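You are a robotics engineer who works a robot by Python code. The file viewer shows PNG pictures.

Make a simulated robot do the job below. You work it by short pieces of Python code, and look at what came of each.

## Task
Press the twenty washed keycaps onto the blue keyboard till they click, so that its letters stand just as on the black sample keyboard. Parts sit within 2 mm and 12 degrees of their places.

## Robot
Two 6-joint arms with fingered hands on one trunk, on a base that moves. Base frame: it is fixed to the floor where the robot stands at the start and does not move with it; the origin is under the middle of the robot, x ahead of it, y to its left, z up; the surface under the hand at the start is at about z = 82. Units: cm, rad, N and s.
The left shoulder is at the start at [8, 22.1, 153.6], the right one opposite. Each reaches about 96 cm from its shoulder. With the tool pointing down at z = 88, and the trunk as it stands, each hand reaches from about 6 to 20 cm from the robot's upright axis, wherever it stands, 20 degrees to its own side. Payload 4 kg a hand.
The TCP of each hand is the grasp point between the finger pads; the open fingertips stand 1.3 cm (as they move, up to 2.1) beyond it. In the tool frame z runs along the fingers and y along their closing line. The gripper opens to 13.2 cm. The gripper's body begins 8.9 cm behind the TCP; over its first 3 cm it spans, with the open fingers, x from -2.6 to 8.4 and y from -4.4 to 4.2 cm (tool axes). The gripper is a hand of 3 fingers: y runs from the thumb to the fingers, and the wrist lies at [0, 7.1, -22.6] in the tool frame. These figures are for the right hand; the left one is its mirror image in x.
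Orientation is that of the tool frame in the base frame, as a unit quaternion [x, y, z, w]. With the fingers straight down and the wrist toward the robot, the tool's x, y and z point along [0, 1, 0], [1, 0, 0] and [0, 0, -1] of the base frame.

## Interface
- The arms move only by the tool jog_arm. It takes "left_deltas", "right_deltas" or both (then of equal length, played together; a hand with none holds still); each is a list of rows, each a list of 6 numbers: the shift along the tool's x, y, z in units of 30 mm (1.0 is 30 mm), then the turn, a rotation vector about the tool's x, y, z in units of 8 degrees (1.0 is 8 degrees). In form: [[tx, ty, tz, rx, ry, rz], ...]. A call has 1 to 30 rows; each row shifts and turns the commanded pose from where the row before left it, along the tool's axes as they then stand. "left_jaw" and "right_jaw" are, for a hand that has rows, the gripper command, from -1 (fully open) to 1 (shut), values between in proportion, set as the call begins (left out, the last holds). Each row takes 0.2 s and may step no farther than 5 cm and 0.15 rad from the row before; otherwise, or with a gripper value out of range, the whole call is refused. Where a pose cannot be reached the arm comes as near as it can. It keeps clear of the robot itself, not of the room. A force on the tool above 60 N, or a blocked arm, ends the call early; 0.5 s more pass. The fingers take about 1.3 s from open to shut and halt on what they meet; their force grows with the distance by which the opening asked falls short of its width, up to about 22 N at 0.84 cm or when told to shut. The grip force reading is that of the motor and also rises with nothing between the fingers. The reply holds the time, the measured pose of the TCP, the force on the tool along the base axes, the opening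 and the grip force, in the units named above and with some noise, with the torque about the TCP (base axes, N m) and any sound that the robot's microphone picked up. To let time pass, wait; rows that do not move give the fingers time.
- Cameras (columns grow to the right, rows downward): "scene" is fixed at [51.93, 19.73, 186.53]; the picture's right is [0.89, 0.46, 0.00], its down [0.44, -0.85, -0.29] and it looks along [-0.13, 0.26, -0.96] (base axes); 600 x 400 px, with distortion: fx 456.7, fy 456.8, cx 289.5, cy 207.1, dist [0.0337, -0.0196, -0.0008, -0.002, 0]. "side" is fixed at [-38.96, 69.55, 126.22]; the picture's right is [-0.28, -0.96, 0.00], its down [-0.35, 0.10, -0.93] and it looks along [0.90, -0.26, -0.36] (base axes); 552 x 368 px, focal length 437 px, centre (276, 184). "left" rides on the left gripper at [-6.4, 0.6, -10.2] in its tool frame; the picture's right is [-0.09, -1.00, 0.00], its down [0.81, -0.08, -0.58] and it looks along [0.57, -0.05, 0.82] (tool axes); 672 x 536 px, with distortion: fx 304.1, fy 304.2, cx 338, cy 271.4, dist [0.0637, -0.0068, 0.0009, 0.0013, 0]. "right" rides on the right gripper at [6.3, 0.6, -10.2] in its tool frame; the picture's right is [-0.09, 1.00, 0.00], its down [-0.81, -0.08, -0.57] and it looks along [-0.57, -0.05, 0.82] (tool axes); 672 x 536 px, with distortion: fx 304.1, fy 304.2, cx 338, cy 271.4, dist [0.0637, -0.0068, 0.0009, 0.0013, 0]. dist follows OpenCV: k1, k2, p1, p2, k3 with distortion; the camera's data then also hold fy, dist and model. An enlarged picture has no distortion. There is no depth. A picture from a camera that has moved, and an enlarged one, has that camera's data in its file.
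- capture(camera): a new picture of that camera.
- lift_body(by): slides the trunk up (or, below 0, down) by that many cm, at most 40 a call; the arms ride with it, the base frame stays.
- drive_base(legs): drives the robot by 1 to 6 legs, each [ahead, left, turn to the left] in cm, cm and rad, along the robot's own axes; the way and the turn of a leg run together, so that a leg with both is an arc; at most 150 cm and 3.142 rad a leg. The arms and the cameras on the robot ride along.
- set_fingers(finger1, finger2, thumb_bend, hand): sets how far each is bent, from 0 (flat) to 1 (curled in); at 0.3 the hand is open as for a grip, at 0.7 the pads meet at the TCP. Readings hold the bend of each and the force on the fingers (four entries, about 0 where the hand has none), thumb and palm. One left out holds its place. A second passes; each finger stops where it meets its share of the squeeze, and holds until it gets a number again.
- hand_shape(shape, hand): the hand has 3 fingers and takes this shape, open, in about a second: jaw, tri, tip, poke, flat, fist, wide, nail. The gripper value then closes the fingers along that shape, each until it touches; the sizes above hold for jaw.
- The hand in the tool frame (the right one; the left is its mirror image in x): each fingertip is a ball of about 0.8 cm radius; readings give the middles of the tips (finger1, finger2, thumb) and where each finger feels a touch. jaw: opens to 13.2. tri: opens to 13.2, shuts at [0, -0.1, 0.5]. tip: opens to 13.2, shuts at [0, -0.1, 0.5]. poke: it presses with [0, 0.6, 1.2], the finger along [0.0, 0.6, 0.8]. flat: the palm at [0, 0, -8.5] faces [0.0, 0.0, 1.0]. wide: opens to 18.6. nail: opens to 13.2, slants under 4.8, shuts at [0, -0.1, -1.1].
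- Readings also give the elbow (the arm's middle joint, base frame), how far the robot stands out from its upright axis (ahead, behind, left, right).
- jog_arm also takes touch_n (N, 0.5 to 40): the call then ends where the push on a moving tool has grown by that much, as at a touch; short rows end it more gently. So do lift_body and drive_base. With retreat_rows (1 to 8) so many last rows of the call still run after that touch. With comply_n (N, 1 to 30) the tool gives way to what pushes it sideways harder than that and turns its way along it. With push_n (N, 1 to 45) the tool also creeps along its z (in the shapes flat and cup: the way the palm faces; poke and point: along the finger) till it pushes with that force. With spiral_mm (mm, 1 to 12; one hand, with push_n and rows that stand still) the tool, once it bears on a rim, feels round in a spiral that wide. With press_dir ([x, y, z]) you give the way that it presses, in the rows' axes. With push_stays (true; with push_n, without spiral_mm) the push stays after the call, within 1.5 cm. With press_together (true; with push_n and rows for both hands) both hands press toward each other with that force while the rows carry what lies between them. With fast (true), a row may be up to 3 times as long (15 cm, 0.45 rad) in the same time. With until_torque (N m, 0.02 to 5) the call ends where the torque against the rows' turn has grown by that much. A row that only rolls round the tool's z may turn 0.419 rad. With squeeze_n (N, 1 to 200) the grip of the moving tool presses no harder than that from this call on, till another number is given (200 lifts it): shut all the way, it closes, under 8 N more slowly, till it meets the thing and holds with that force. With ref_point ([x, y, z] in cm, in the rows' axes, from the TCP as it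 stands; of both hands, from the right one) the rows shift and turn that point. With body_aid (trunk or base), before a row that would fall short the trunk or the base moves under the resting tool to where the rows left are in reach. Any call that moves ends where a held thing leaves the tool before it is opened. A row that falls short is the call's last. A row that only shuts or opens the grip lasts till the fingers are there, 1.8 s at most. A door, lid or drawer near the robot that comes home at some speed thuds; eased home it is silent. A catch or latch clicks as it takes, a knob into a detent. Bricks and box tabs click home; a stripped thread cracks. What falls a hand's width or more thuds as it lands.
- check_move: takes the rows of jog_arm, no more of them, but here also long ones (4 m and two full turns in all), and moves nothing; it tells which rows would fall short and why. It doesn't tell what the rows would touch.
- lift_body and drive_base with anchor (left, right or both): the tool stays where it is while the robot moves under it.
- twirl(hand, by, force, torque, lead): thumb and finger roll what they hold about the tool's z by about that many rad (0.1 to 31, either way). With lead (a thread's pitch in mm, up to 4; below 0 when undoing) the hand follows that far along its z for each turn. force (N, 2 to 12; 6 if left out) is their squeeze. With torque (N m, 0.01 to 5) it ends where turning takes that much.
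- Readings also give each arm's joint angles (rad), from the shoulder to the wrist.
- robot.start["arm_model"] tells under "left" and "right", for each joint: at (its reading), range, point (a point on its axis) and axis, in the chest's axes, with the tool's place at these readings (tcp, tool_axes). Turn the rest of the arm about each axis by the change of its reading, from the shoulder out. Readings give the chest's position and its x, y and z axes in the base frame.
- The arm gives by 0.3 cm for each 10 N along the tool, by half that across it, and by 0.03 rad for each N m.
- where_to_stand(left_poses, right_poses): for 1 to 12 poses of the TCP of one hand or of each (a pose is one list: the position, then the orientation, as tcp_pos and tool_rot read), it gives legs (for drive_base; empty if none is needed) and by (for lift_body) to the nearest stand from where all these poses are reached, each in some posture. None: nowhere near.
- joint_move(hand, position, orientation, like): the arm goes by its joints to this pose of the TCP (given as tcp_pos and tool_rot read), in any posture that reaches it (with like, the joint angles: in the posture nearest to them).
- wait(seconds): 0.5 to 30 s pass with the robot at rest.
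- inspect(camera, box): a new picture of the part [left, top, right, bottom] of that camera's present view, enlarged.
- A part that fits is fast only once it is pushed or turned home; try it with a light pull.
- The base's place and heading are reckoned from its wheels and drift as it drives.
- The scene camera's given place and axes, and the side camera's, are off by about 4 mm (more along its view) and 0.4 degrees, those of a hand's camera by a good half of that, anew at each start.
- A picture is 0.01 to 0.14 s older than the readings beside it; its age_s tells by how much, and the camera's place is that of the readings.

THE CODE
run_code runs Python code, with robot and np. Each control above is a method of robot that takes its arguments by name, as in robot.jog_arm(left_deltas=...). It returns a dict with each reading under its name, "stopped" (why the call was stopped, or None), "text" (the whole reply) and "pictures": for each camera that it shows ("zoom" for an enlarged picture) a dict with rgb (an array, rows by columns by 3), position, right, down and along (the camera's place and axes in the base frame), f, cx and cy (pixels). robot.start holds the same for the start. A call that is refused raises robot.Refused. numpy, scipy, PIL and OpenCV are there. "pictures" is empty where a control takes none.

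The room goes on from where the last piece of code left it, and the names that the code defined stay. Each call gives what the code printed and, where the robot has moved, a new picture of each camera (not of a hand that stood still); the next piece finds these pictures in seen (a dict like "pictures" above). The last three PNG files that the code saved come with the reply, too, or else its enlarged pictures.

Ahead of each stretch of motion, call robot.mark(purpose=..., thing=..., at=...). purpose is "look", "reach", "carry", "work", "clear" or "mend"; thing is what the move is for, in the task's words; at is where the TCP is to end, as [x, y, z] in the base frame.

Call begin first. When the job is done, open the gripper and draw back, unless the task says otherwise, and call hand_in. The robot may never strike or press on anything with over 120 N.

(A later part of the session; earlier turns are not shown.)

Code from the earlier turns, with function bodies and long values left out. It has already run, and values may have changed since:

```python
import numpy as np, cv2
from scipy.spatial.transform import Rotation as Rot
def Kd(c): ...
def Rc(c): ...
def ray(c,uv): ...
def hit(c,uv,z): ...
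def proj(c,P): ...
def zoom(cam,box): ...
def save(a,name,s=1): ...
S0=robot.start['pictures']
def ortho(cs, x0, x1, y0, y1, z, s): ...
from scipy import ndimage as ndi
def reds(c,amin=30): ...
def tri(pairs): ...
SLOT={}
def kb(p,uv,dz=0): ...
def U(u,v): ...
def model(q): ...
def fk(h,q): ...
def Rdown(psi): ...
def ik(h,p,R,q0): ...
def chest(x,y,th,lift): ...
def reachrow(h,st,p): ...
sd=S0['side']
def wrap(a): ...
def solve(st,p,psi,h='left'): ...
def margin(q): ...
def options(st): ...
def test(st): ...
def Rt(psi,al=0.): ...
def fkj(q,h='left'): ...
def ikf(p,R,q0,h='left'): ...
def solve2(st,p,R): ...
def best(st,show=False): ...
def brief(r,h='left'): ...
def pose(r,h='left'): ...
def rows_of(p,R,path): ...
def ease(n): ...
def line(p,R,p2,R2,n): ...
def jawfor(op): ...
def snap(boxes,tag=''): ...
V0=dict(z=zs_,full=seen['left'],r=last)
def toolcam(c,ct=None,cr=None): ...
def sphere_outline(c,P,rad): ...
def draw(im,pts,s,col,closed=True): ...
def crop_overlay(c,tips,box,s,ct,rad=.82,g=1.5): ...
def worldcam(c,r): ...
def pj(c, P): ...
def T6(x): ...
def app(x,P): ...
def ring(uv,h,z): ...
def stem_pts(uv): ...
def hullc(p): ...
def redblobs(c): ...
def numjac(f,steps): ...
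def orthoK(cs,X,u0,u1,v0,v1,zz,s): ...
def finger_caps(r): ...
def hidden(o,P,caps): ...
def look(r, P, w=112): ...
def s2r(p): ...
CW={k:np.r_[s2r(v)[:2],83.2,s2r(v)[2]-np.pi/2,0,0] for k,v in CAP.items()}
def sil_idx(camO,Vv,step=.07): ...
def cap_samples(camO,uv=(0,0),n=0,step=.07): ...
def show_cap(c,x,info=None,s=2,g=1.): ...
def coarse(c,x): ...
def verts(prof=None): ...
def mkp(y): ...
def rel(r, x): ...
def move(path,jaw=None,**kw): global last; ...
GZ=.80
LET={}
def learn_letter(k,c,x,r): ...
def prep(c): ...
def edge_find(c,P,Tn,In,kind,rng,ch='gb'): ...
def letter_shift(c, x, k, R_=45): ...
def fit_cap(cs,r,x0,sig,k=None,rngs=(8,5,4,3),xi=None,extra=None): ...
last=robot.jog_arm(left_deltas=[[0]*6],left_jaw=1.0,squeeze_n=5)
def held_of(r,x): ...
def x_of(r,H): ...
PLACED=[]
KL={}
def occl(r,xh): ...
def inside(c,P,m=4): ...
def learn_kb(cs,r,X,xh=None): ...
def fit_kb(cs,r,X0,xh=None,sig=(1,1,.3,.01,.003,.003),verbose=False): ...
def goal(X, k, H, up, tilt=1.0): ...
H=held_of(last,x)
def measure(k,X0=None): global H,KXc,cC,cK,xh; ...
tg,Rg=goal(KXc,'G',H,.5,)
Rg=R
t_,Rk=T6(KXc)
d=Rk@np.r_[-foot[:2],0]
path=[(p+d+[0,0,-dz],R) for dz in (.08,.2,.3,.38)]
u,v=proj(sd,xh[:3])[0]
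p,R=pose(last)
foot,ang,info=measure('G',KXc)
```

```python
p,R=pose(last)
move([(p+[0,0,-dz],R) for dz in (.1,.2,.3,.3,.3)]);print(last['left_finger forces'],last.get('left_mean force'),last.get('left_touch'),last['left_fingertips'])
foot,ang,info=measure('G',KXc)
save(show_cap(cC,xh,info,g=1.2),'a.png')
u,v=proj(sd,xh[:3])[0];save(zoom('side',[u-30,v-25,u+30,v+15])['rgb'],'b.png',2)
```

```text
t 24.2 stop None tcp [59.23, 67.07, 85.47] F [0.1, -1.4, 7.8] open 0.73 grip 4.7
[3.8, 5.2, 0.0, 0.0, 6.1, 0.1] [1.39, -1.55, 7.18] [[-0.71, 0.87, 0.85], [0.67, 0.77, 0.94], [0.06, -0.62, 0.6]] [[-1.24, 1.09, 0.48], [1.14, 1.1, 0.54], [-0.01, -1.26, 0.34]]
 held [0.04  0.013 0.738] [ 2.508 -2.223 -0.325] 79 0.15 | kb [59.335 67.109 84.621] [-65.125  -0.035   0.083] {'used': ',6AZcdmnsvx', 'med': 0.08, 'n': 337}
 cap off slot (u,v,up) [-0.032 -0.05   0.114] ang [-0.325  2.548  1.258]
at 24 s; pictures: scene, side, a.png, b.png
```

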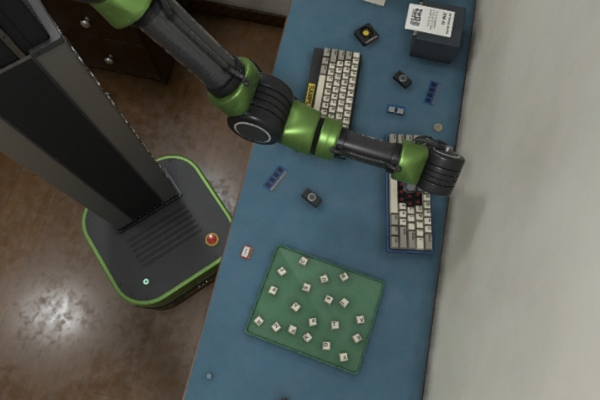

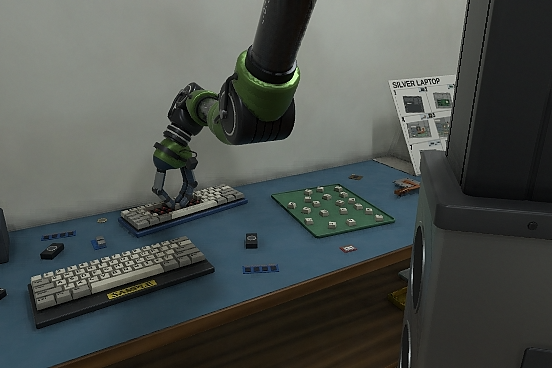

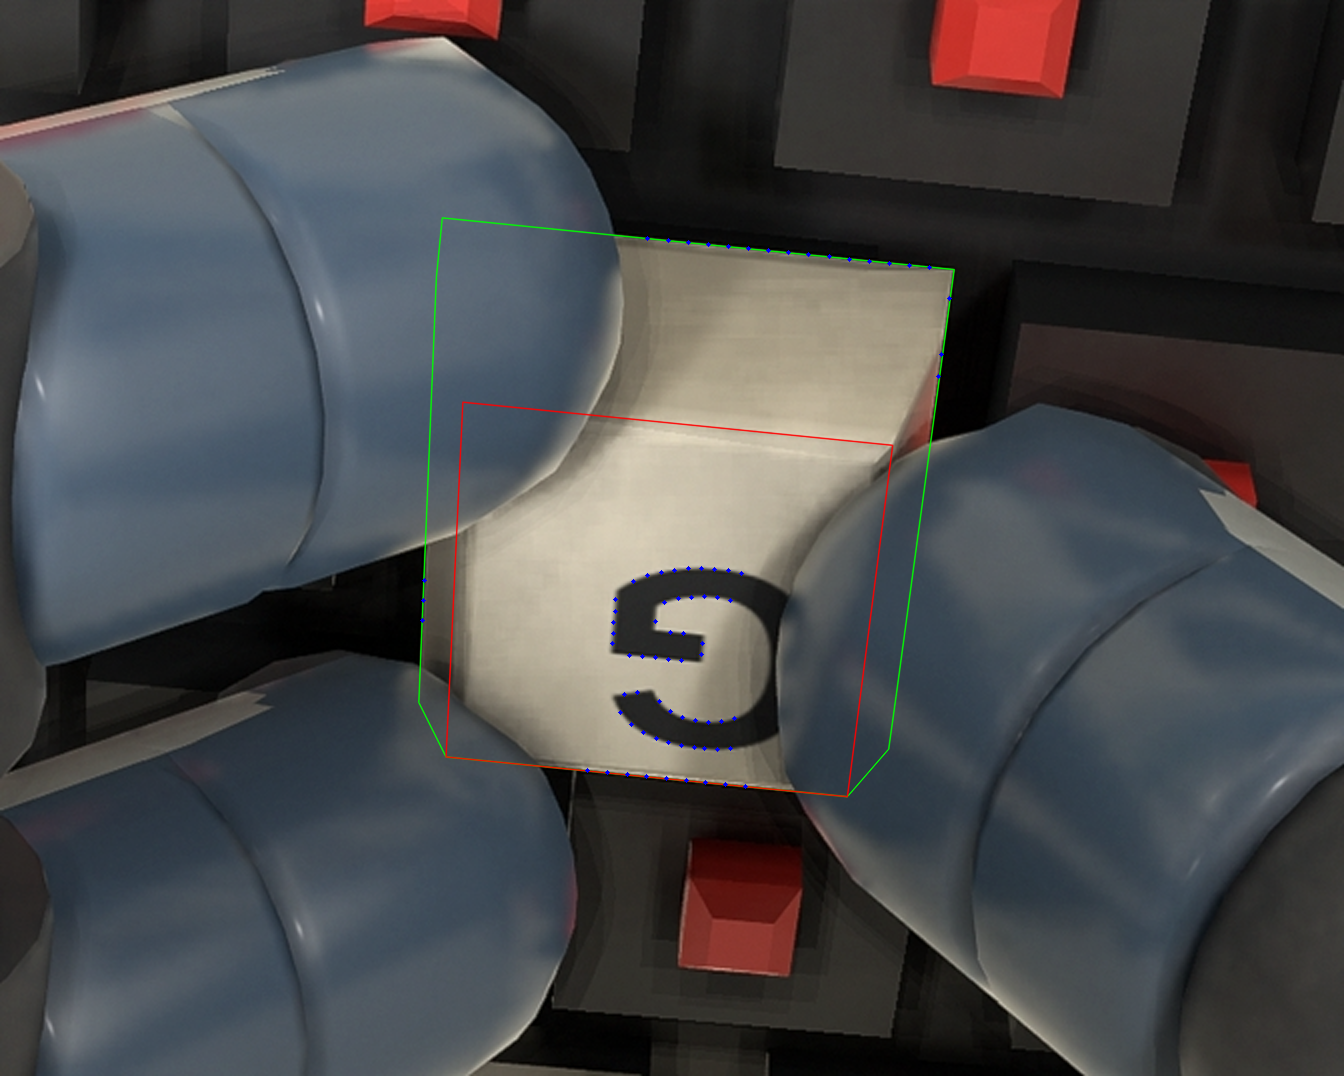

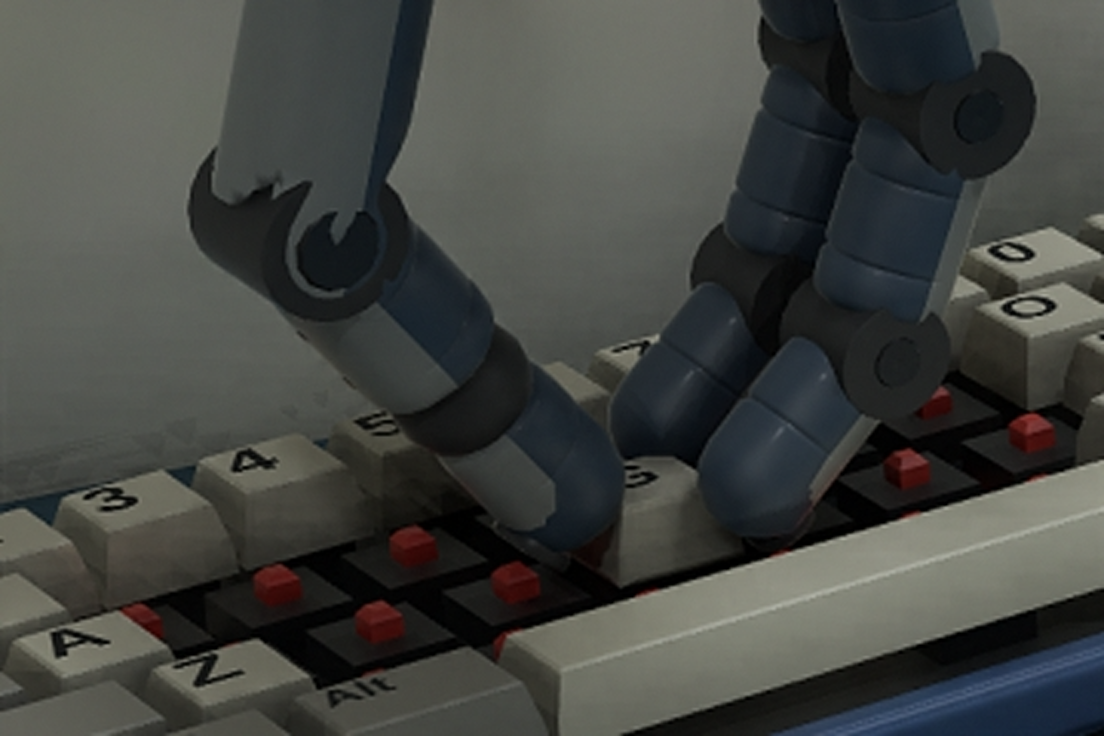

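```python
p,R=pose(last)
robot.mark(purpose='work',thing='keycap G',at=(p+[0,0,1.2]).tolist())
move([(p+[0,0,dz],R) for dz in (.35,.45,.5,1.0,1.6)],jaw=jawfor(2.1))
print(last['left_fingertips'])
def check(k,X0=None,show=True):
    # where the loose or seated cap stands on its slot
    global KXc,cC,cK,xc
    X0=KXc if X0 is None else X0
    s0=app(X0,[*SLOT[k],0])[0];ud=T6(X0)[1][:,0];vd=T6(X0)[1][:,1]
    cK=[look(last,s0-vd*1.,300)]+[look(last,s0+ud*a+vd*b,170) for a,b in ((-4,-1.5),(4,-1.5),(0,-1.5),(0,2))]
    x0=np.r_[s0+[0,0,.1],X0[3],0,0];KXc,ik_=fit_kb(cK,last,X0,x0)
    x0=np.r_[app(KXc,[*SLOT[k],.1])[0],KXc[3:]];cC=look(last,x0[:3]-[0,0,.3])
    xc,info=fit_cap([cC],last,x0,[.3,.3,.3,.2,.2,.2],k,rngs=(10,8,5,4,3))
    t,Rk=T6(KXc);top=Rk.T@(xc[:3]-t)-[*SLOT[k],0];ang=np.degrees(Rot.from_matrix(Rk.T@T6(xc)[1]).as_rotvec())
    print(' kb',KXc[:3],np.degrees(KXc[3:]),ik_);print(' cap',k,'top off (u,v,up)',top,'ang',ang,info['n'],round(info['med'],2),info['ls'])
    if show: save(show_cap(cC,xc,info,g=1.1),'a.png')
    return top,ang
check('G')
u,v=proj(sd,xc[:3])[0];save(zoom('side',[u-30,v-25,u+30,v+15])['rgb'],'b.png',2)
```

```text
t 25.6 stop None tcp [59.09, 66.83, 86.68] F [-0.2, 0.3, 0.4] open 2.26 grip 0.0
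[[-1.17, 1.86, 0.48], [1.17, 1.97, 0.53], [-0.08, -2.02, 0.39]]
 kb [59.226 66.901 84.606] [-65.11    0.037   0.077] {'used': ',6AZbcdmnsvx', 'med': 0.1, 'n': 361}
 cap G top off (u,v,up) [-0.028 -0.029  0.126] ang [-0.648  0.077  0.32 ] 166 0.13 0.7
at 26 s; pictures: scene, left, side, a.png, b.png
```

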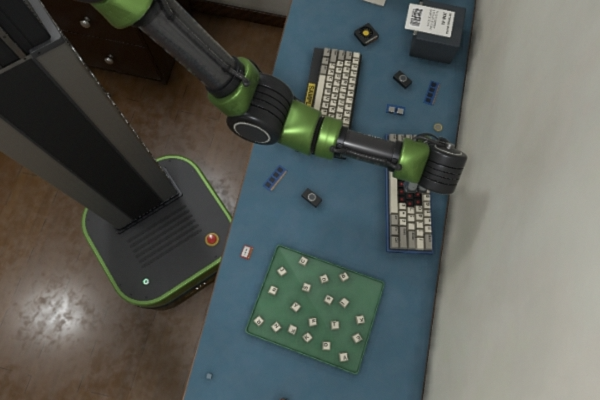

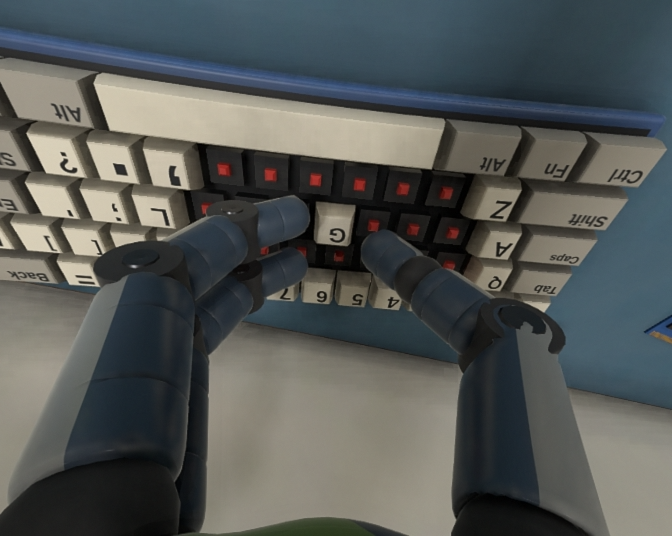

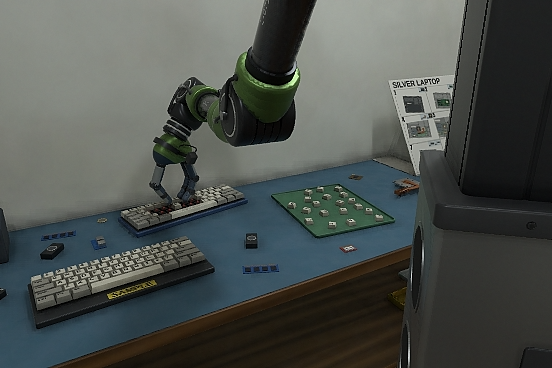

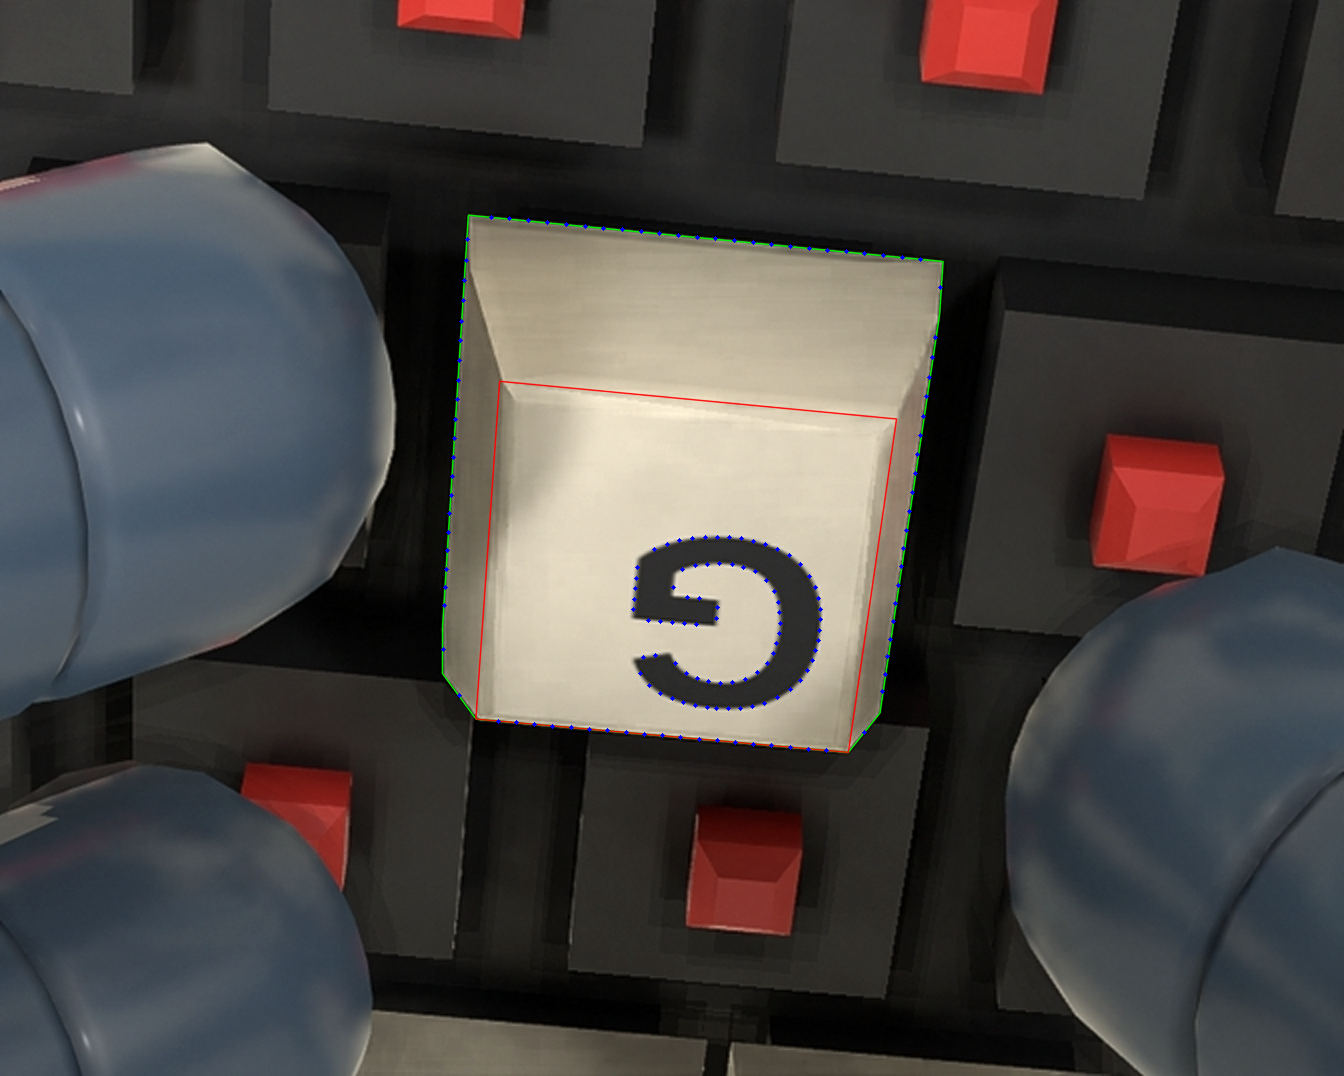

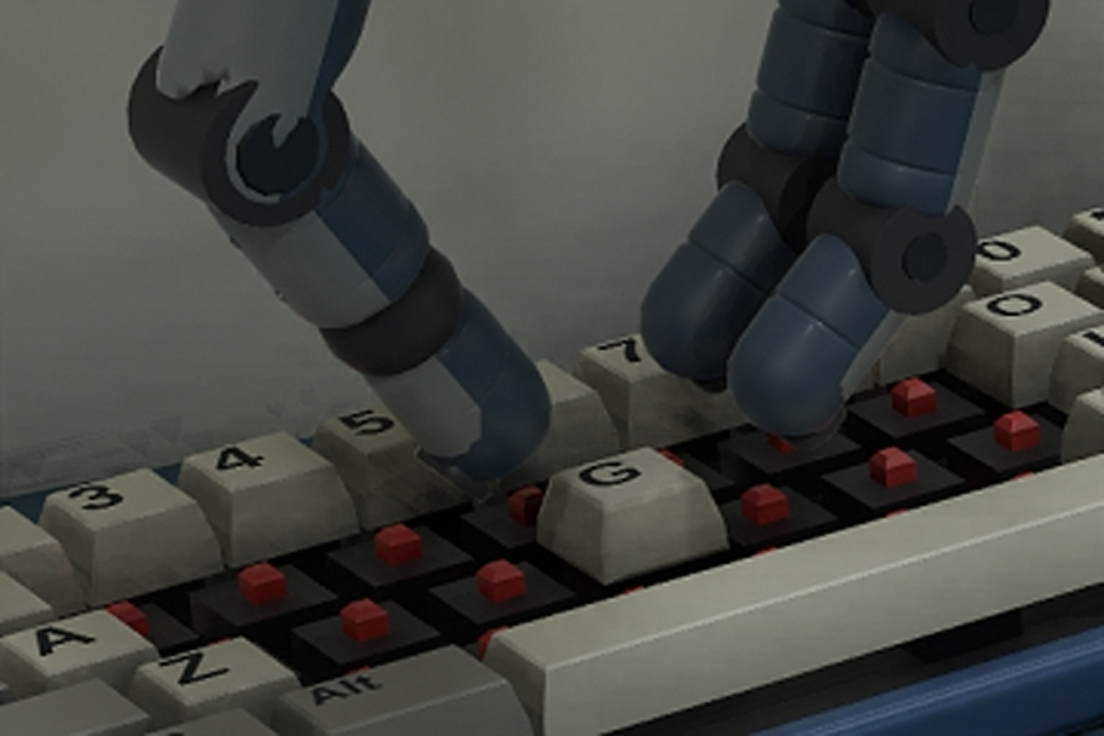

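```python
THB=np.array([0,-1.95,.38])
def thumb_pose(R0,target,lean):
    R2=R0@Rot.from_rotvec([-np.radians(lean),0,0]).as_matrix();return target-R2@THB,R2
p,R=pose(last);top=app(KXc,[*SLOT['G'],0])[0]
R0=Rdown(KXc[3])
p1,R1=thumb_pose(R0,top+[0,0,1.5],10)
path=line(p,R,p1,R1,3)+[(p1-[0,0,dz],R1) for dz in (.25,.4,.52,.64,.76,.88,1.0,1.1,1.2,1.3)]
robot.mark(purpose='work',thing='keycap G',at=(p1-[0,0,.6]).tolist())
move(path,touch_n=13,squeeze_n=200);print(last['left_finger forces'],last.get('left_mean force'),last.get('left_touch'),last['left_fingertips'],p1)
check('G')
u,v=proj(sd,xc[:3])[0];save(zoom('side',[u-30,v-25,u+30,v+15])['rgb'],'b.png',2)
```

```text
t 28.9 stop stopped in row 13 (left hand): the force on the tool changed by as much as was asked; the commanded pose now lies on the row's line, as far along as the tool got tcp [60.16, 65.36, 86.47] F [-0.1, -2.7, 4.8] open 2.1 grip 0.0
   >> ['heard: snap', "stopped in row 13 (left hand): the force on the tool changed by as much as was asked; the commanded pose now lies on the row's line, as far along as the tool got"]
[0.1, 0.1, 0.0, 0.0, 4.9, 0.0] None [None, None, [0.05, -2.05, 1.48]] [[-1.17, 1.86, 0.48], [1.17, 1.97, 0.53], [-0.08, -2.02, 0.39]] [60.007 65.219 86.819]
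 kb [59.253 67.066 84.555] [-65.107   0.004  -0.091] {'used': ',6AZbcdfhmnsuvxy', 'med': 0.14, 'n': 323}
 cap G top off (u,v,up) [-0.005  0.004 -0.018] ang [ 0.047 -0.119  0.28 ] 51 0.04 0.099501945
at 29 s; pictures: scene, left, side, a.png, b.png
```

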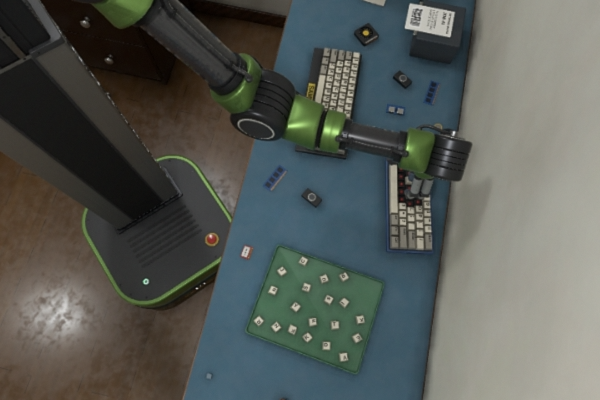

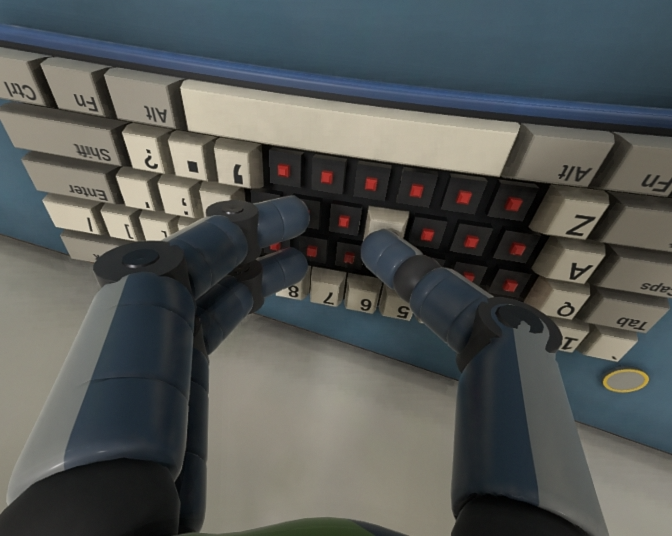

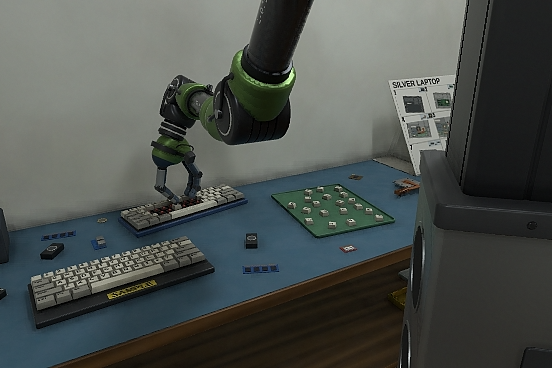

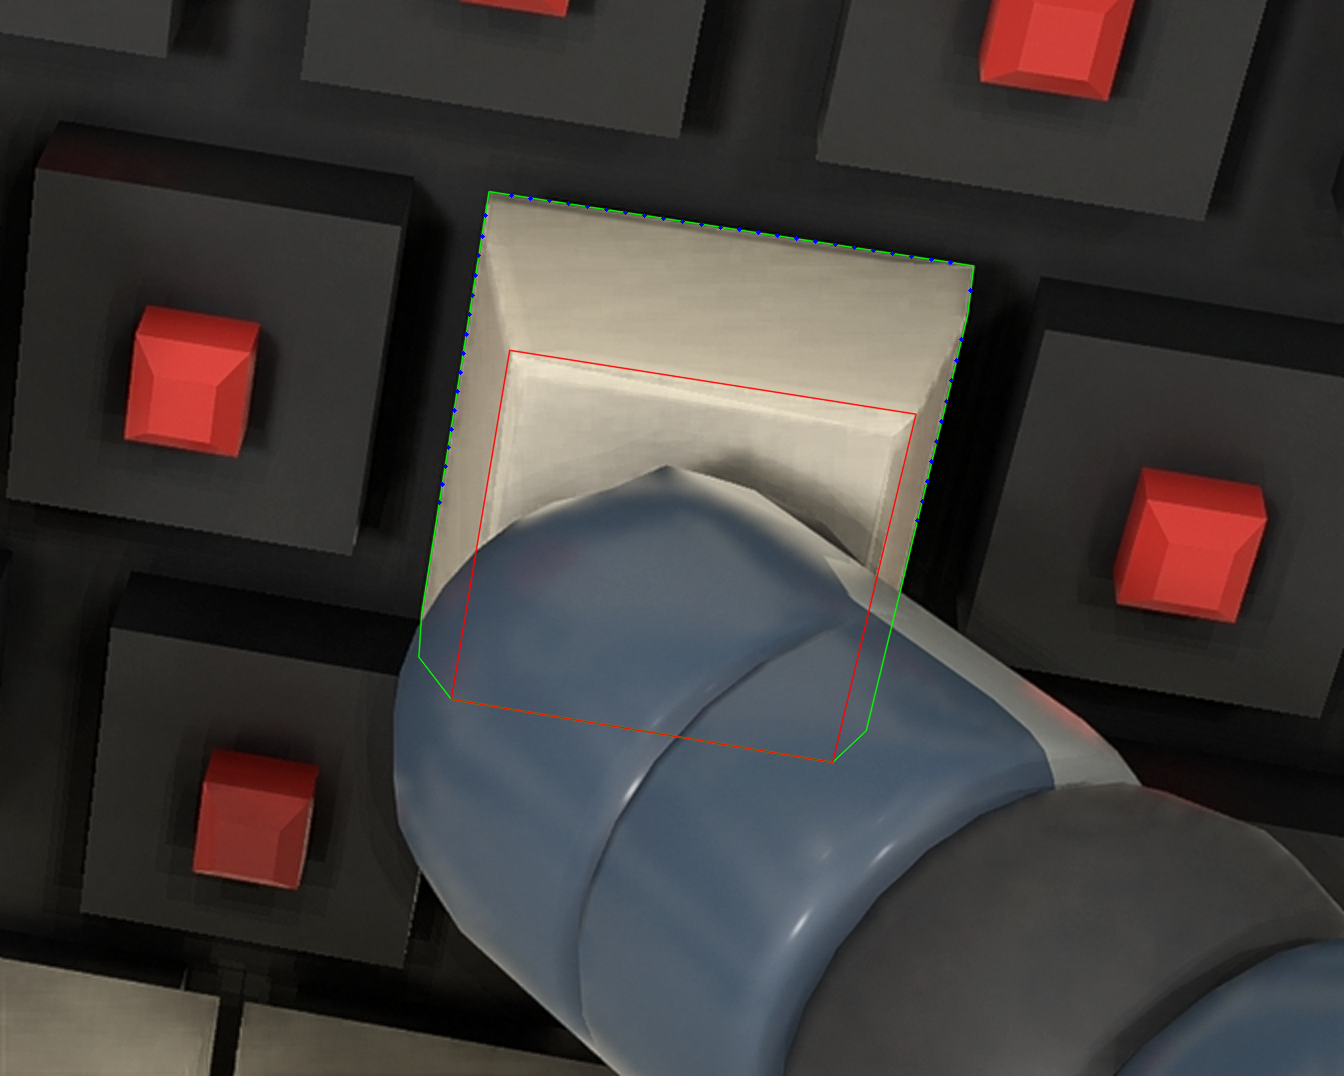

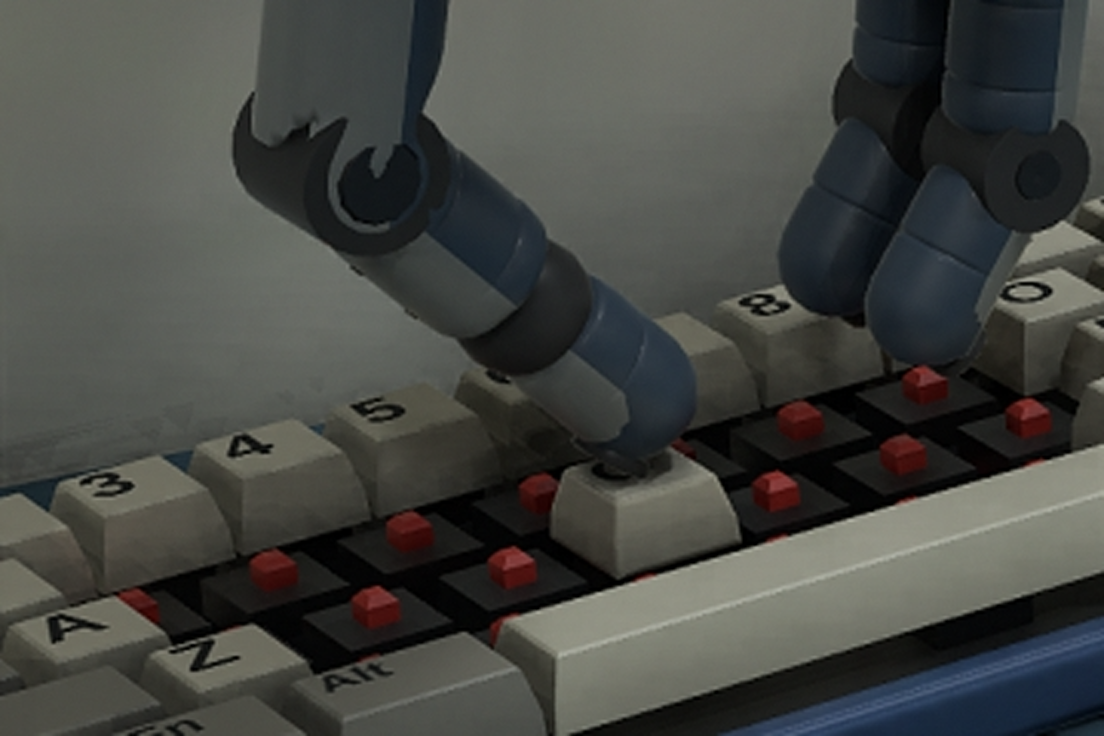

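```python
PLACED.append('G');KL['G']=(LET['G'][0]+[*SLOT['G'],0],LET['G'][1],LET['G'][2])
KX=np.array([59.25,66.98,84.63,np.radians(-65.11),0,0])
def chestpose(r): return np.array(r['chest position']),np.array(r['chest axes']).T
CH=(np.array([-9.70,34.62,144.04]),chestpose(last)[1])
def ikw(p,R,q0=None,dz=0):
    c,Rr=CH;pc=Rr.T@(np.array(p)-c-[0,0,dz]);Rl=Rr.T@R
    if q0 is None:
        rad=np.arctan2(pc[1]-22,pc[0]-8);rel_=wrap(np.arctan2(Rl[1,1],Rl[0,1])-rad)
        q,e=ikf(pc,Rl,[rad,.8,0,.7,.6*np.sin(rel_),-1.6+.5*(abs(rel_)>2),rel_]);q[6]=wrap(q[6])
    else: q,e=ikf(pc,Rl,q0)
    return q,(margin(q) if e<.05 else -1)
print(ikw(*pose(last))[0],last['left_joint angles'])
def capdist(P,x):
    t,Rk=T6(x);Q=(P-t)@Rk;zz=np.clip(Q[:,2],-.95,0);hw=np.interp(zz,[-.95,-.557,0],[.897,.872,.715])
    dx=np.abs(Q[:,:2])-hw[:,None];dxy=np.linalg.norm(np.maximum(dx,0),axis=1)+np.minimum(dx.max(1),0)
    return np.where(Q[:,2]>0,np.hypot(np.maximum(dxy,0),Q[:,2]),dxy)
def digit_pts(op):
    # centres and radii of little balls standing for the three fingertips and their nails (tool frame)
    P=[];Rr=[];y=(op+1.62)/2
    for x_,y_,z_,sg,sl,rad in ((-1.18,y-.05,.51,1,.78,.82),(1.18,y-.05,.51,1,.78,.82),(0,-y-.05,.38,-1,.58,.9)):
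        u=np.array([0,sg*np.sin(sl),-np.cos(sl)]);c=np.array([x_,y_,z_])
        for s_ in (0,.4,.8,1.3,2.): P.append(c+u*s_);Rr.append(rad if s_<2 else 1.15)
        for s_ in (0,.4,.8):
            for dx in (-.42,0,.42): P.append(c+[dx,sg*.08,1.08 if sg<0 else .95]+u*s_);Rr.append(.07)
    return np.array(P),np.array(Rr)
def clearance(k,psi,left,op=1.9):
    P,Rr=digit_pts(op);Pw=P@Rdown(psi).T+CW[k][:3]+[0,0,GZ]
    d={j:(capdist(Pw,CW[j])-Rr).min() for j in left if j!=k}
    return {j:round(v,2) for j,v in d.items() if v<.2}
left=[k for k in SLOT if k not in PLACED]
for k in left:
    s=k+' '
    for j in (0,-1,2):
        psp=KX[3]+j*np.pi/2;psi=CW[k][3]+j*np.pi/2
        q1,m1=ikw(app(KX,[*SLOT[k],1.5])[0],Rdown(psp));q2,m2=ikw(CW[k][:3]+[0,0,GZ],Rdown(psi));q3,m3=ikw(CW[k][:3]+[0,0,3.3],Rdown(psi))
        if min(m1,m2)>-.1 or j==0: s+='| j%d pick %.2f/%.2f(%.1f) place %.2f(%.1f) %s '%(j,m2,m3,q2[6],m1,q1[6],{a:float(b) for a,b in clearance(k,psi,left).items()})
    print(s)
```

```text
[ 0.713  0.501  0.     1.087 -0.519 -1.697 -1.392] [0.71, 0.485, 0.0, 1.121, -0.518, -1.709, -1.398]
W | j0 pick -0.09/-0.18(0.3) place 0.38(-1.4) {'I': 0.0} | j2 pick 0.31/0.28(-2.7) place 0.39(1.5) {'I': 0.08} 
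E | j0 pick 0.37/0.52(-1.5) place 0.37(-1.4) {} | j-1 pick 0.14/0.12(2.9) place -0.08(-3.1) {'X': 0.13} 
R | j0 pick 0.33/0.31(-2.7) place 0.35(-1.4) {} | j-1 pick 0.50/0.44(1.8) place -0.03(-3.0) {} 
T | j0 pick 0.21/0.11(0.8) place 0.34(-1.3) {} | j-1 pick 0.08/0.05(-0.5) place 0.01(-3.0) {} | j2 pick 0.77/0.71(-2.0) place 0.45(1.5) {} 
Y | j0 pick -0.18/-0.26(0.3) place 0.33(-1.3) {} | j-1 pick 0.15/0.09(-1.2) place 0.06(-2.9) {} | j2 pick 0.27/0.25(-2.7) place 0.47(1.6) {} 
U | j0 pick 0.40/0.38(2.6) place 0.33(-1.3) {} | j-1 pick 0.09/0.03(1.2) place 0.10(-2.9) {} 
I | j0 pick 0.45/0.39(1.5) place 0.32(-1.2) {} | j-1 pick 0.02/-0.11(0.1) place 0.15(-2.8) {} | j2 pick 0.34/0.27(-1.3) place 0.52(1.6) {} 
S | j0 pick 0.63/0.57(2.0) place 0.34(-1.5) {} | j2 pick -0.00/-0.06(-1.0) place 0.36(1.5) {} 
D | j0 pick -1.00/0.22(0.8) place 0.33(-1.4) {} | j2 pick 0.82/0.75(-2.0) place 0.38(1.5) {} 
F | j0 pick 0.65/0.61(-2.4) place 0.31(-1.4) {'H': 0.04, 'K': 0.17} | j-1 pick 0.70/0.64(2.0) place -0.02(-3.0) {} | j2 pick -0.04/-0.12(0.6) place 0.40(1.5) {'H': 0.16} 
H | j0 pick -0.15/-0.24(0.2) place 0.29(-1.3) {'F': -0.19} | j-1 pick 0.20/0.14(-1.3) place 0.07(-2.9) {} | j2 pick 0.18/0.16(-2.8) place 0.45(1.6) {'R': 0.19} 
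J | j0 pick -0.32/-0.40(-0.0) place 0.28(-1.3) {} | j-1 pick 0.25/0.19(-1.5) place 0.12(-2.9) {} 
K | j0 pick 0.46/0.40(1.5) place 0.27(-1.3) {'M': -0.33} | j-1 pick 0.07/-0.08(0.1) place 0.17(-2.8) {} | j2 pick 0.35/0.28(-1.3) place 0.50(1.7) {} 
X | j0 pick 0.76/0.73(-1.9) place 0.30(-1.5) {} | j-1 pick 0.67/0.63(2.3) place -0.09(-3.1) {} 
C | j0 pick 0.41/0.36(1.7) place 0.29(-1.4) {} | j2 pick 0.10/0.04(-1.3) place 0.36(1.6) {} 
V | j0 pick 0.50/0.62(-1.8) place 0.27(-1.4) {} | j-1 pick 0.63/0.59(2.4) place 0.01(-3.0) {} 
B | j0 pick 0.14/0.08(1.2) place 0.25(-1.4) {} | j2 pick 0.56/0.50(-1.8) place 0.41(1.6) {} 
N | j0 pick -0.06/-0.13(-1.0) place 0.24(-1.3) {} | j-1 pick 0.65/0.62(-2.3) place 0.10(-2.9) {} | j2 pick 0.63/0.58(2.0) place 0.43(1.6) {} 
M | j0 pick -0.02/-0.11(-0.5) place 0.23(-1.3) {'K': -0.3} | j-1 pick 0.64/0.58(-1.9) place 0.15(-2.8) {'K': 0.19} | j2 pick 0.52/0.48(2.5) place 0.46(1.7) {}
at 29 s; pictures: none, as the robot has not moved
```

```python
def Sm(t): t=np.clip(t,0,1);return t*t*(3-2*t)
def split(R):
    y=R[:,1];psi=np.arctan2(y[1],y[0]);return psi,Rot.from_matrix(Rdown(psi).T@R).as_rotvec()
WALLN=np.array([np.cos(np.radians(14.2)),np.sin(np.radians(14.2)),0])
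cc_=worldcam(seen['left'],last);be=hit(cc_,[(5,239),(60,253),(600,416),(665,437)],82.0);print('back edge',be,be@WALLN)
WALL=float(np.min(be@WALLN))
BODY=np.array([[0,7.1,-22.6,7.],[0,3,-17,4.8],[0,0,-11,4.6],[-7,.6,-11.3,1.6],[0,-4.6,-4,1.4],[1.2,4.3,-4.5,1.4],[-1.2,4.3,-4.5,1.4]])
def wallgap(p,R): return WALL-((BODY[:,:3]@R.T+p)@WALLN+BODY[:,3]).max()
def plan(p0,R0,q0,p1,R1,zc=88.6,mmin=.07):
    psi0,w0=split(R0);psi1,w1=split(R1);q1,m1=ikw(p1,R1)
    if m1==-1: q1,m1=ikw(p1,R1,dz=-4)
    est=(q1[6]-q0[6])+(q1[0]-q0[0]);d=wrap(psi1-psi0);d+=2*np.pi*round((est-d)/2/np.pi)
    ts=np.linspace(0,1,61);zc=max(zc,p0[2],p1[2])
    def at(t,th):
        h=Sm((t-.07)/.88);a=Sm((t-.03)/.6);p=p0+(p1-p0)*h
        p[2]=p0[2]+(zc-p0[2])*Sm(t/.27)-(zc-p1[2])*Sm((t-.72)/.28)
        return p,Rdown(psi0+d*h)@Rot.from_rotvec(w0*(1-a)+w1*a+[-th,0,0]).as_matrix()
    q=np.array(q0);req=[]
    for t in ts:
        for th in np.arange(0,.7,.04):
            q2,m=ikw(*at(t,th),q)
            if q2[5]+2.007>mmin or abs(q2[6])>1.35: break
        q=q2;req.append(th)
    req=np.array(req);th=ndi.gaussian_filter1d(ndi.maximum_filter1d(req,7),2.5)*Sm(ts/.12)*Sm((1-ts)/.12)
    tt=np.linspace(0,1,241);thd=np.interp(tt,ts,th);D=[at(t,a) for t,a in zip(tt,thd)];ds=[0]
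    for (pa,Ra),(pb,Rb) in zip(D[:-1],D[1:]):
        an=np.linalg.norm(Rot.from_matrix(Ra.T@Rb).as_rotvec())
        ds.append(max(np.linalg.norm((pb-pa)/[4.4,4.4,1.6]),an/.145))
    s=np.cumsum(ds);n=int(np.ceil(s[-1]+1.1));w=np.ones(n);w[0]=.45;w[-1]=.45;u=np.cumsum(w)/w.sum()*s[-1]
    tq=np.interp(u,s,tt);tq[-1]=1;path=[at(t,np.interp(t,ts,th)) for t in tq]
    q=np.array(q0);ms=[]
    for p,R in path: q,m=ikw(p,R,q);ms.append(m)
    return path,dict(n=n,turn=round(np.degrees(d)),lean=round(np.degrees(th.max())),margin=round(min(ms),2),wall=round(min(wallgap(*x) for x in path),1))
HOVZ=3.2
JJ=dict(W=2,E=0,R=0,T=0,Y=-1,U=0,I=0,S=0,D=0,F=0,H=-1,J=-1,K=0,X=0,C=0,V=0,B=0,N=-1,M=-1,G=0)
p,R=pose(last)
for k,j in [('H',-1),('D',0),('W',0),('K',0),('U',0)]:
    path,inf=plan(p,R,last['left_joint angles'],CW[k][:3]+[0,0,HOVZ],Rdown(CW[k][3]+j*np.pi/2))
    if len(path)<30: path=path+[(CW[k][:3]+[0,0,GZ],path[-1][1])]
    print(k,inf,robot.check_move(left_deltas=rows_of(p,R,path)[:30])['text'].split('left fingertips')[0])
for k in 'WKD': print(k,wallgap(app(KX,[*SLOT[k],1.5])[0],Rdown(KX[3]+np.pi)))
```

```text
back edge [[74.897 47.987 82.   ]
 [73.753 51.295 82.   ]
 [63.117 86.389 82.   ]
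 [61.979 90.195 82.   ]] [84.38  84.083 82.38  82.211]
H {'n': 13, 'turn': -47, 'lean': 0, 'margin': np.float64(0.08), 'wall': np.float64(0.3)} every row is in reach

D {'n': 16, 'turn': 90, 'lean': 30, 'margin': np.float64(0.07), 'wall': np.float64(0.2)} every row is in reach

W {'n': 15, 'turn': 63, 'lean': 32, 'margin': np.float64(-0.18), 'wall': np.float64(0.2)} left hand would fall short: row 13, 14, 15 (row 13: joint 5 at its end (1 is at the shoulder); short by 0.1 cm and 0.14 rad; the last pose is in reach with the trunk moved by 5.0 cm; with body_aid the robot looks for a place from which the rows are in reach)

K {'n': 21, 'turn': 132, 'lean': 32, 'margin': np.float64(0.1), 'wall': np.float64(0.2)} every row is in reach

U {'n': 28, 'turn': 205, 'lean': 30, 'margin': np.float64(0.08), 'wall': np.float64(0.2)} every row is in reach

W -0.7504695772909713
K -1.087081701291396
D 0.6797592621576456
at 29 s; pictures: scene, side
```

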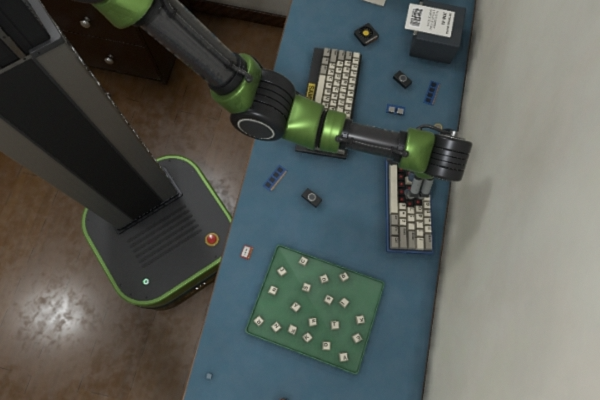

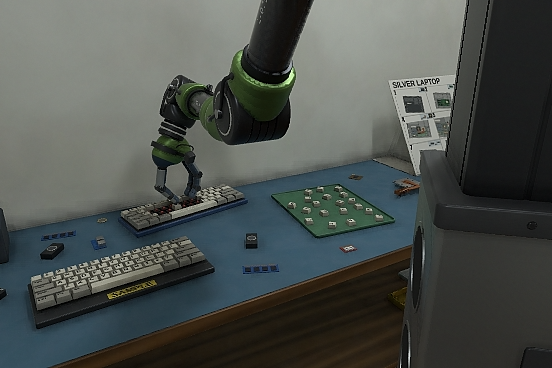

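```python
zs_=zoom('scene',[420,120,500,200]);save(zs_['rgb'],'a.png',2)
# back edge by the scene camera, moved into the robot's frame
pts=[]
for y0 in (90,215,290,360):
    u0={90:462,215:447,290:438,360:429}[y0];z_=zoom('scene',[u0-25,y0-16,u0+25,y0+16]);a=z_['rgb'].astype(float)
    row=a[a.shape[0]//2-3:a.shape[0]//2+4].mean(0);g=np.gradient(ndi.gaussian_filter1d(row[:,1],1.5));u=np.argmax(g)
    P=hit(z_,[u,a.shape[0]//2],82.0)[0];pts.append(s2r([P[0],P[1],0])[:2]+[.1,-.05])
pts=np.array(pts);print(pts);d=pts[0]-pts[-1];nn=np.array([d[1],-d[0]]);nn/=np.linalg.norm(nn);print(np.degrees(np.arctan2(nn[1],nn[0])),pts@nn)
WALLN=np.r_[nn,0];EDGE=float((pts@nn).mean());WT=np.array([-nn[1],nn[0],0])
print({k:round(float(app(KX,[*SLOT[k],0])[0]@WALLN),1) for k in 'WISKXM'})
def wallview(c,D,s0=20,s1=80,z0=84,z1=112,s=12):
    SS,ZZ=np.meshgrid(np.arange(s0,s1,1/s),np.arange(z1,z0,-1/s));P=WALLN*D+SS.reshape(-1,1)*WT+ZZ.reshape(-1,1)*[0,0,1]
    q=proj(c,P).astype(np.float32);g=c['rgb'].astype(np.float32).mean(2)
    return cv2.remap(g,q[:,0].reshape(SS.shape),q[:,1].reshape(SS.shape),cv2.INTER_LINEAR)
ims=[wallview(c,EDGE+.5) for c in (S0['scene'],S0['side'],worldcam(V0['full'],V0['r']),worldcam(seen['left'],last))]
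hp=lambda g:np.clip(128+18*(cv2.GaussianBlur(g,(0,0),3)-cv2.GaussianBlur(g,(0,0),25)),0,255)
save(np.vstack([np.hstack([hp(ims[0]),hp(ims[1])]),np.hstack([hp(ims[2]),hp(ims[3])])]),'b.png')
save(zoom('side',[150,65,230,145])['rgb'],'c.png',2)
```

```text
[[62.048 97.419]
 [66.187 61.645]
 [75.819 46.771]
 [79.496 31.786]]
14.887479060773927 [84.994 79.803 85.29  84.994]
{'W': 75.3, 'I': 77.3, 'S': 73.5, 'K': 75.5, 'X': 71.8, 'M': 73.4}
at 29 s; pictures: a.png, b.png, c.png
```

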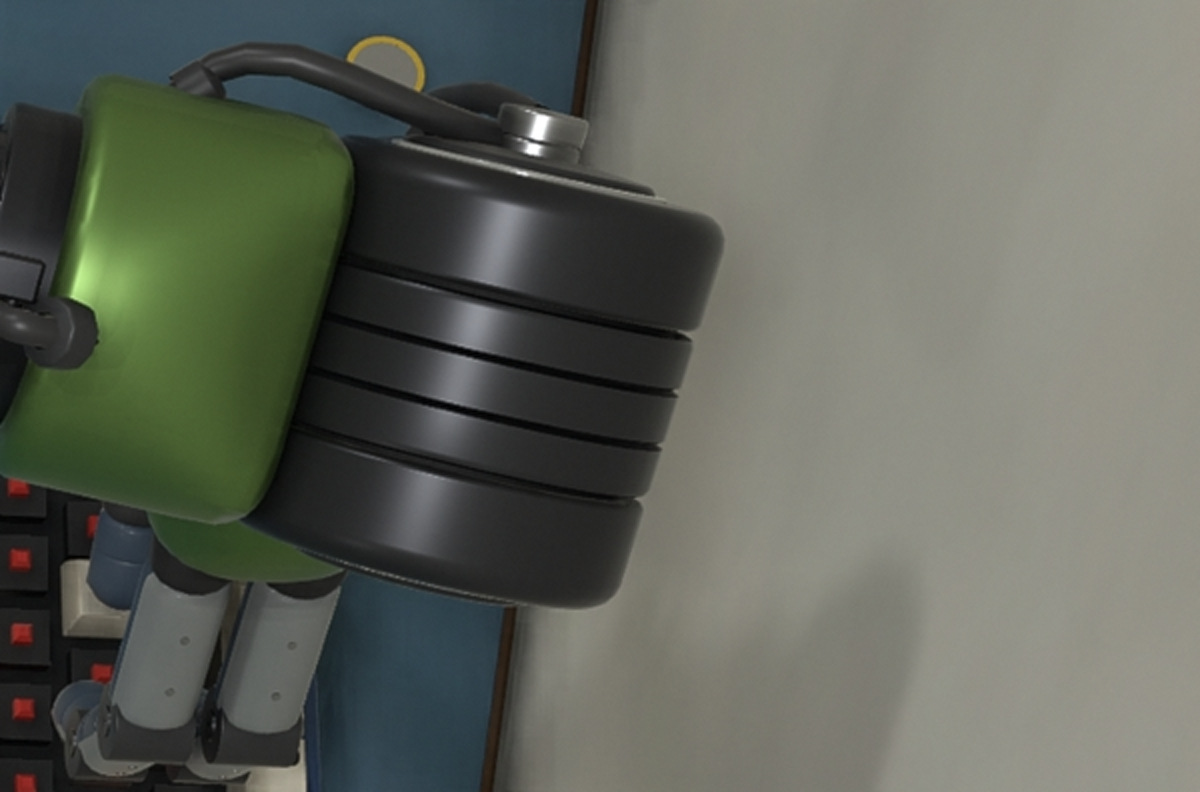

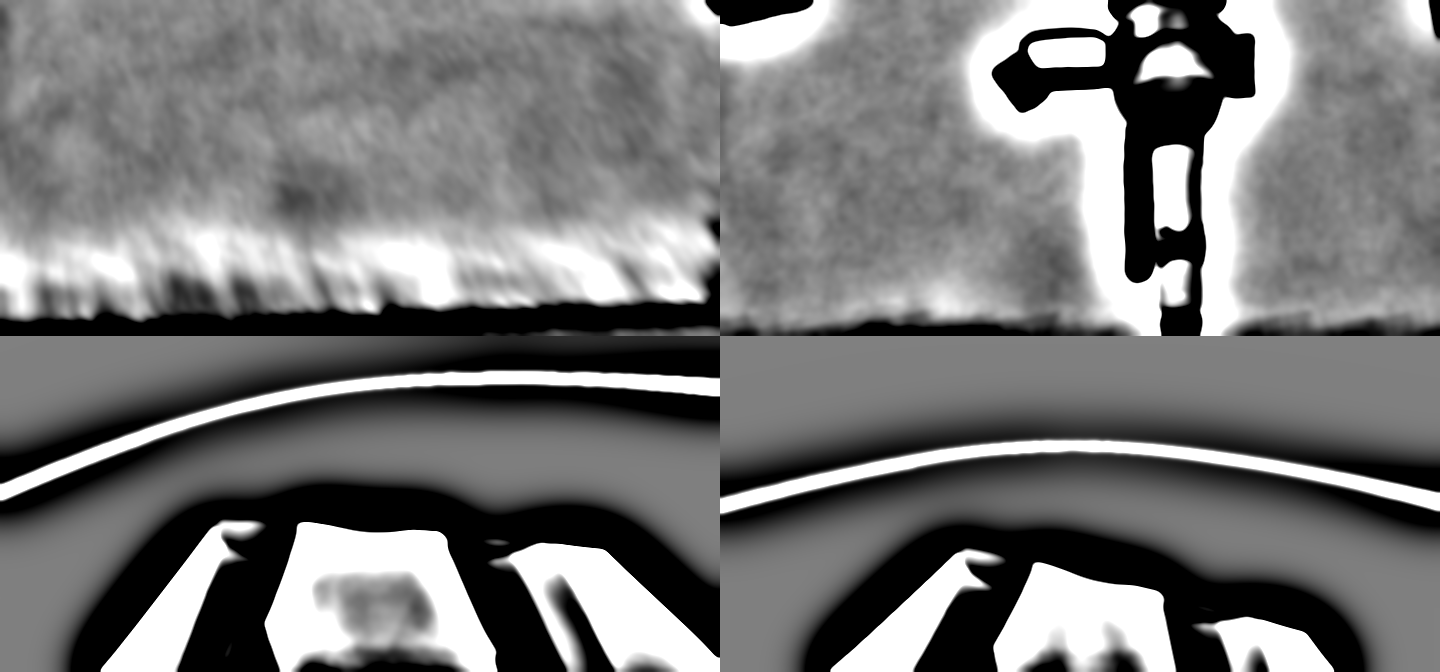

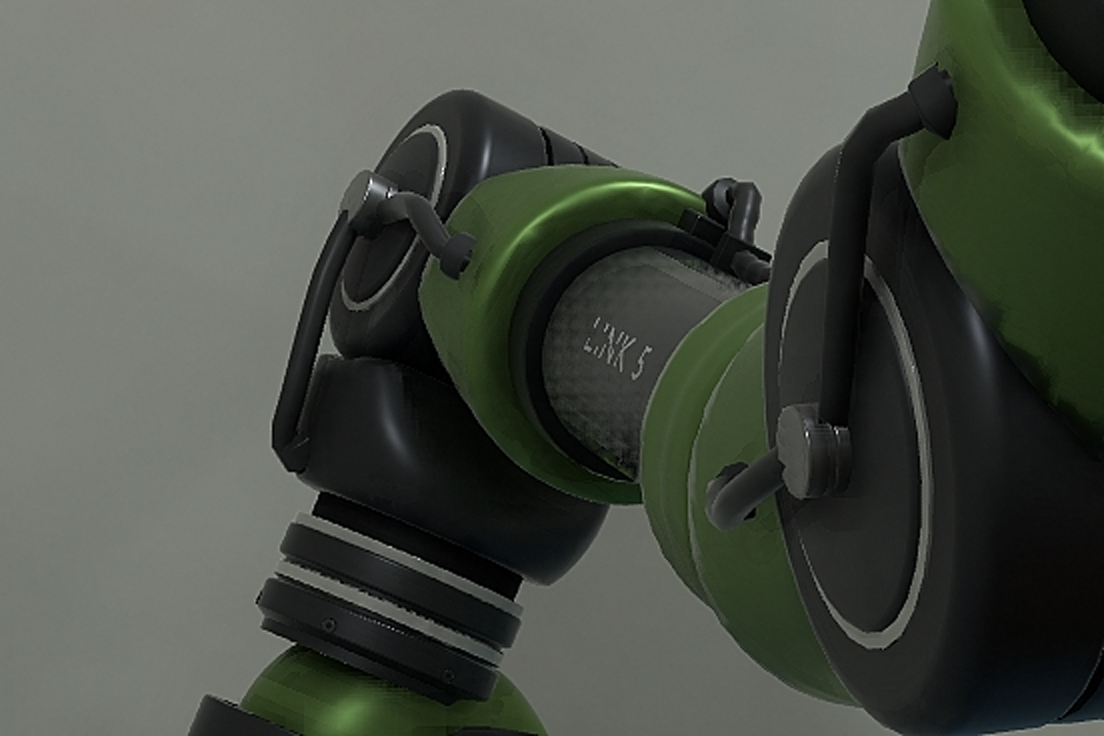

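```python
WALL=85.1;BODY[0,3]=5.4
HE=[];OPEN=2.0
def prefit(k,c):
    x=coarse(c,CW[k]);x,info=fit_cap([c],last,CW[k],[1,1,.08,.1,.004,.004],None,rngs=(6,5,4,3),xi=x);return x,info
def to_cap(k,jaw=None,hov=HOVZ):
    global xk,cH
    j=JJ[k];p,R=pose(last);R1=Rdown(CW[k][3]+j*np.pi/2);p1=CW[k][:3]+[0,0,hov]
    path,inf=plan(p,R,last['left_joint angles'],p1,R1);print(k,inf)
    assert inf['wall']>.6 and len(path)<=30
    t=robot.check_move(left_deltas=rows_of(p,R,path))['text'];assert t.startswith('every row'),t
    robot.mark(purpose='reach',thing='keycap '+k,at=(CW[k][:3]+[0,0,GZ]).round(2).tolist())
    move(path,jaw=jaw);assert last['stopped'] is None
    see_cap(k)
def see_cap(k):
    global xk,cH
    cH=look(last,CW[k][:3]-[0,0,.4]);xk,info=prefit(k,cH);n=learn_letter(k,cH,xk,last)
    print(' cap',xk,'vs map',xk-CW[k],info['n'],round(info['med'],2),'letter pts',n);HE.append((k,pose(last),xk.copy()))
    save(show_cap(cH,xk,info,s=1,g=1.3),'a.png')
    return info
to_cap('H')
```

```text
H {'n': 13, 'turn': -47, 'lean': 0, 'margin': np.float64(0.08), 'wall': np.float64(4.3)}
t 32.7 stop None tcp [47.39, 22.13, 86.55] F [0.3, 0.1, -0.5] open 2.07 grip 0.0
 cap [47.314 22.361 83.259 -0.378 -0.    -0.001] vs map [-0.027  0.1   -0.006  0.001 -0.    -0.001] 86 0.05 letter pts 78
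at 33 s; pictures: scene, left, side, a.png
```

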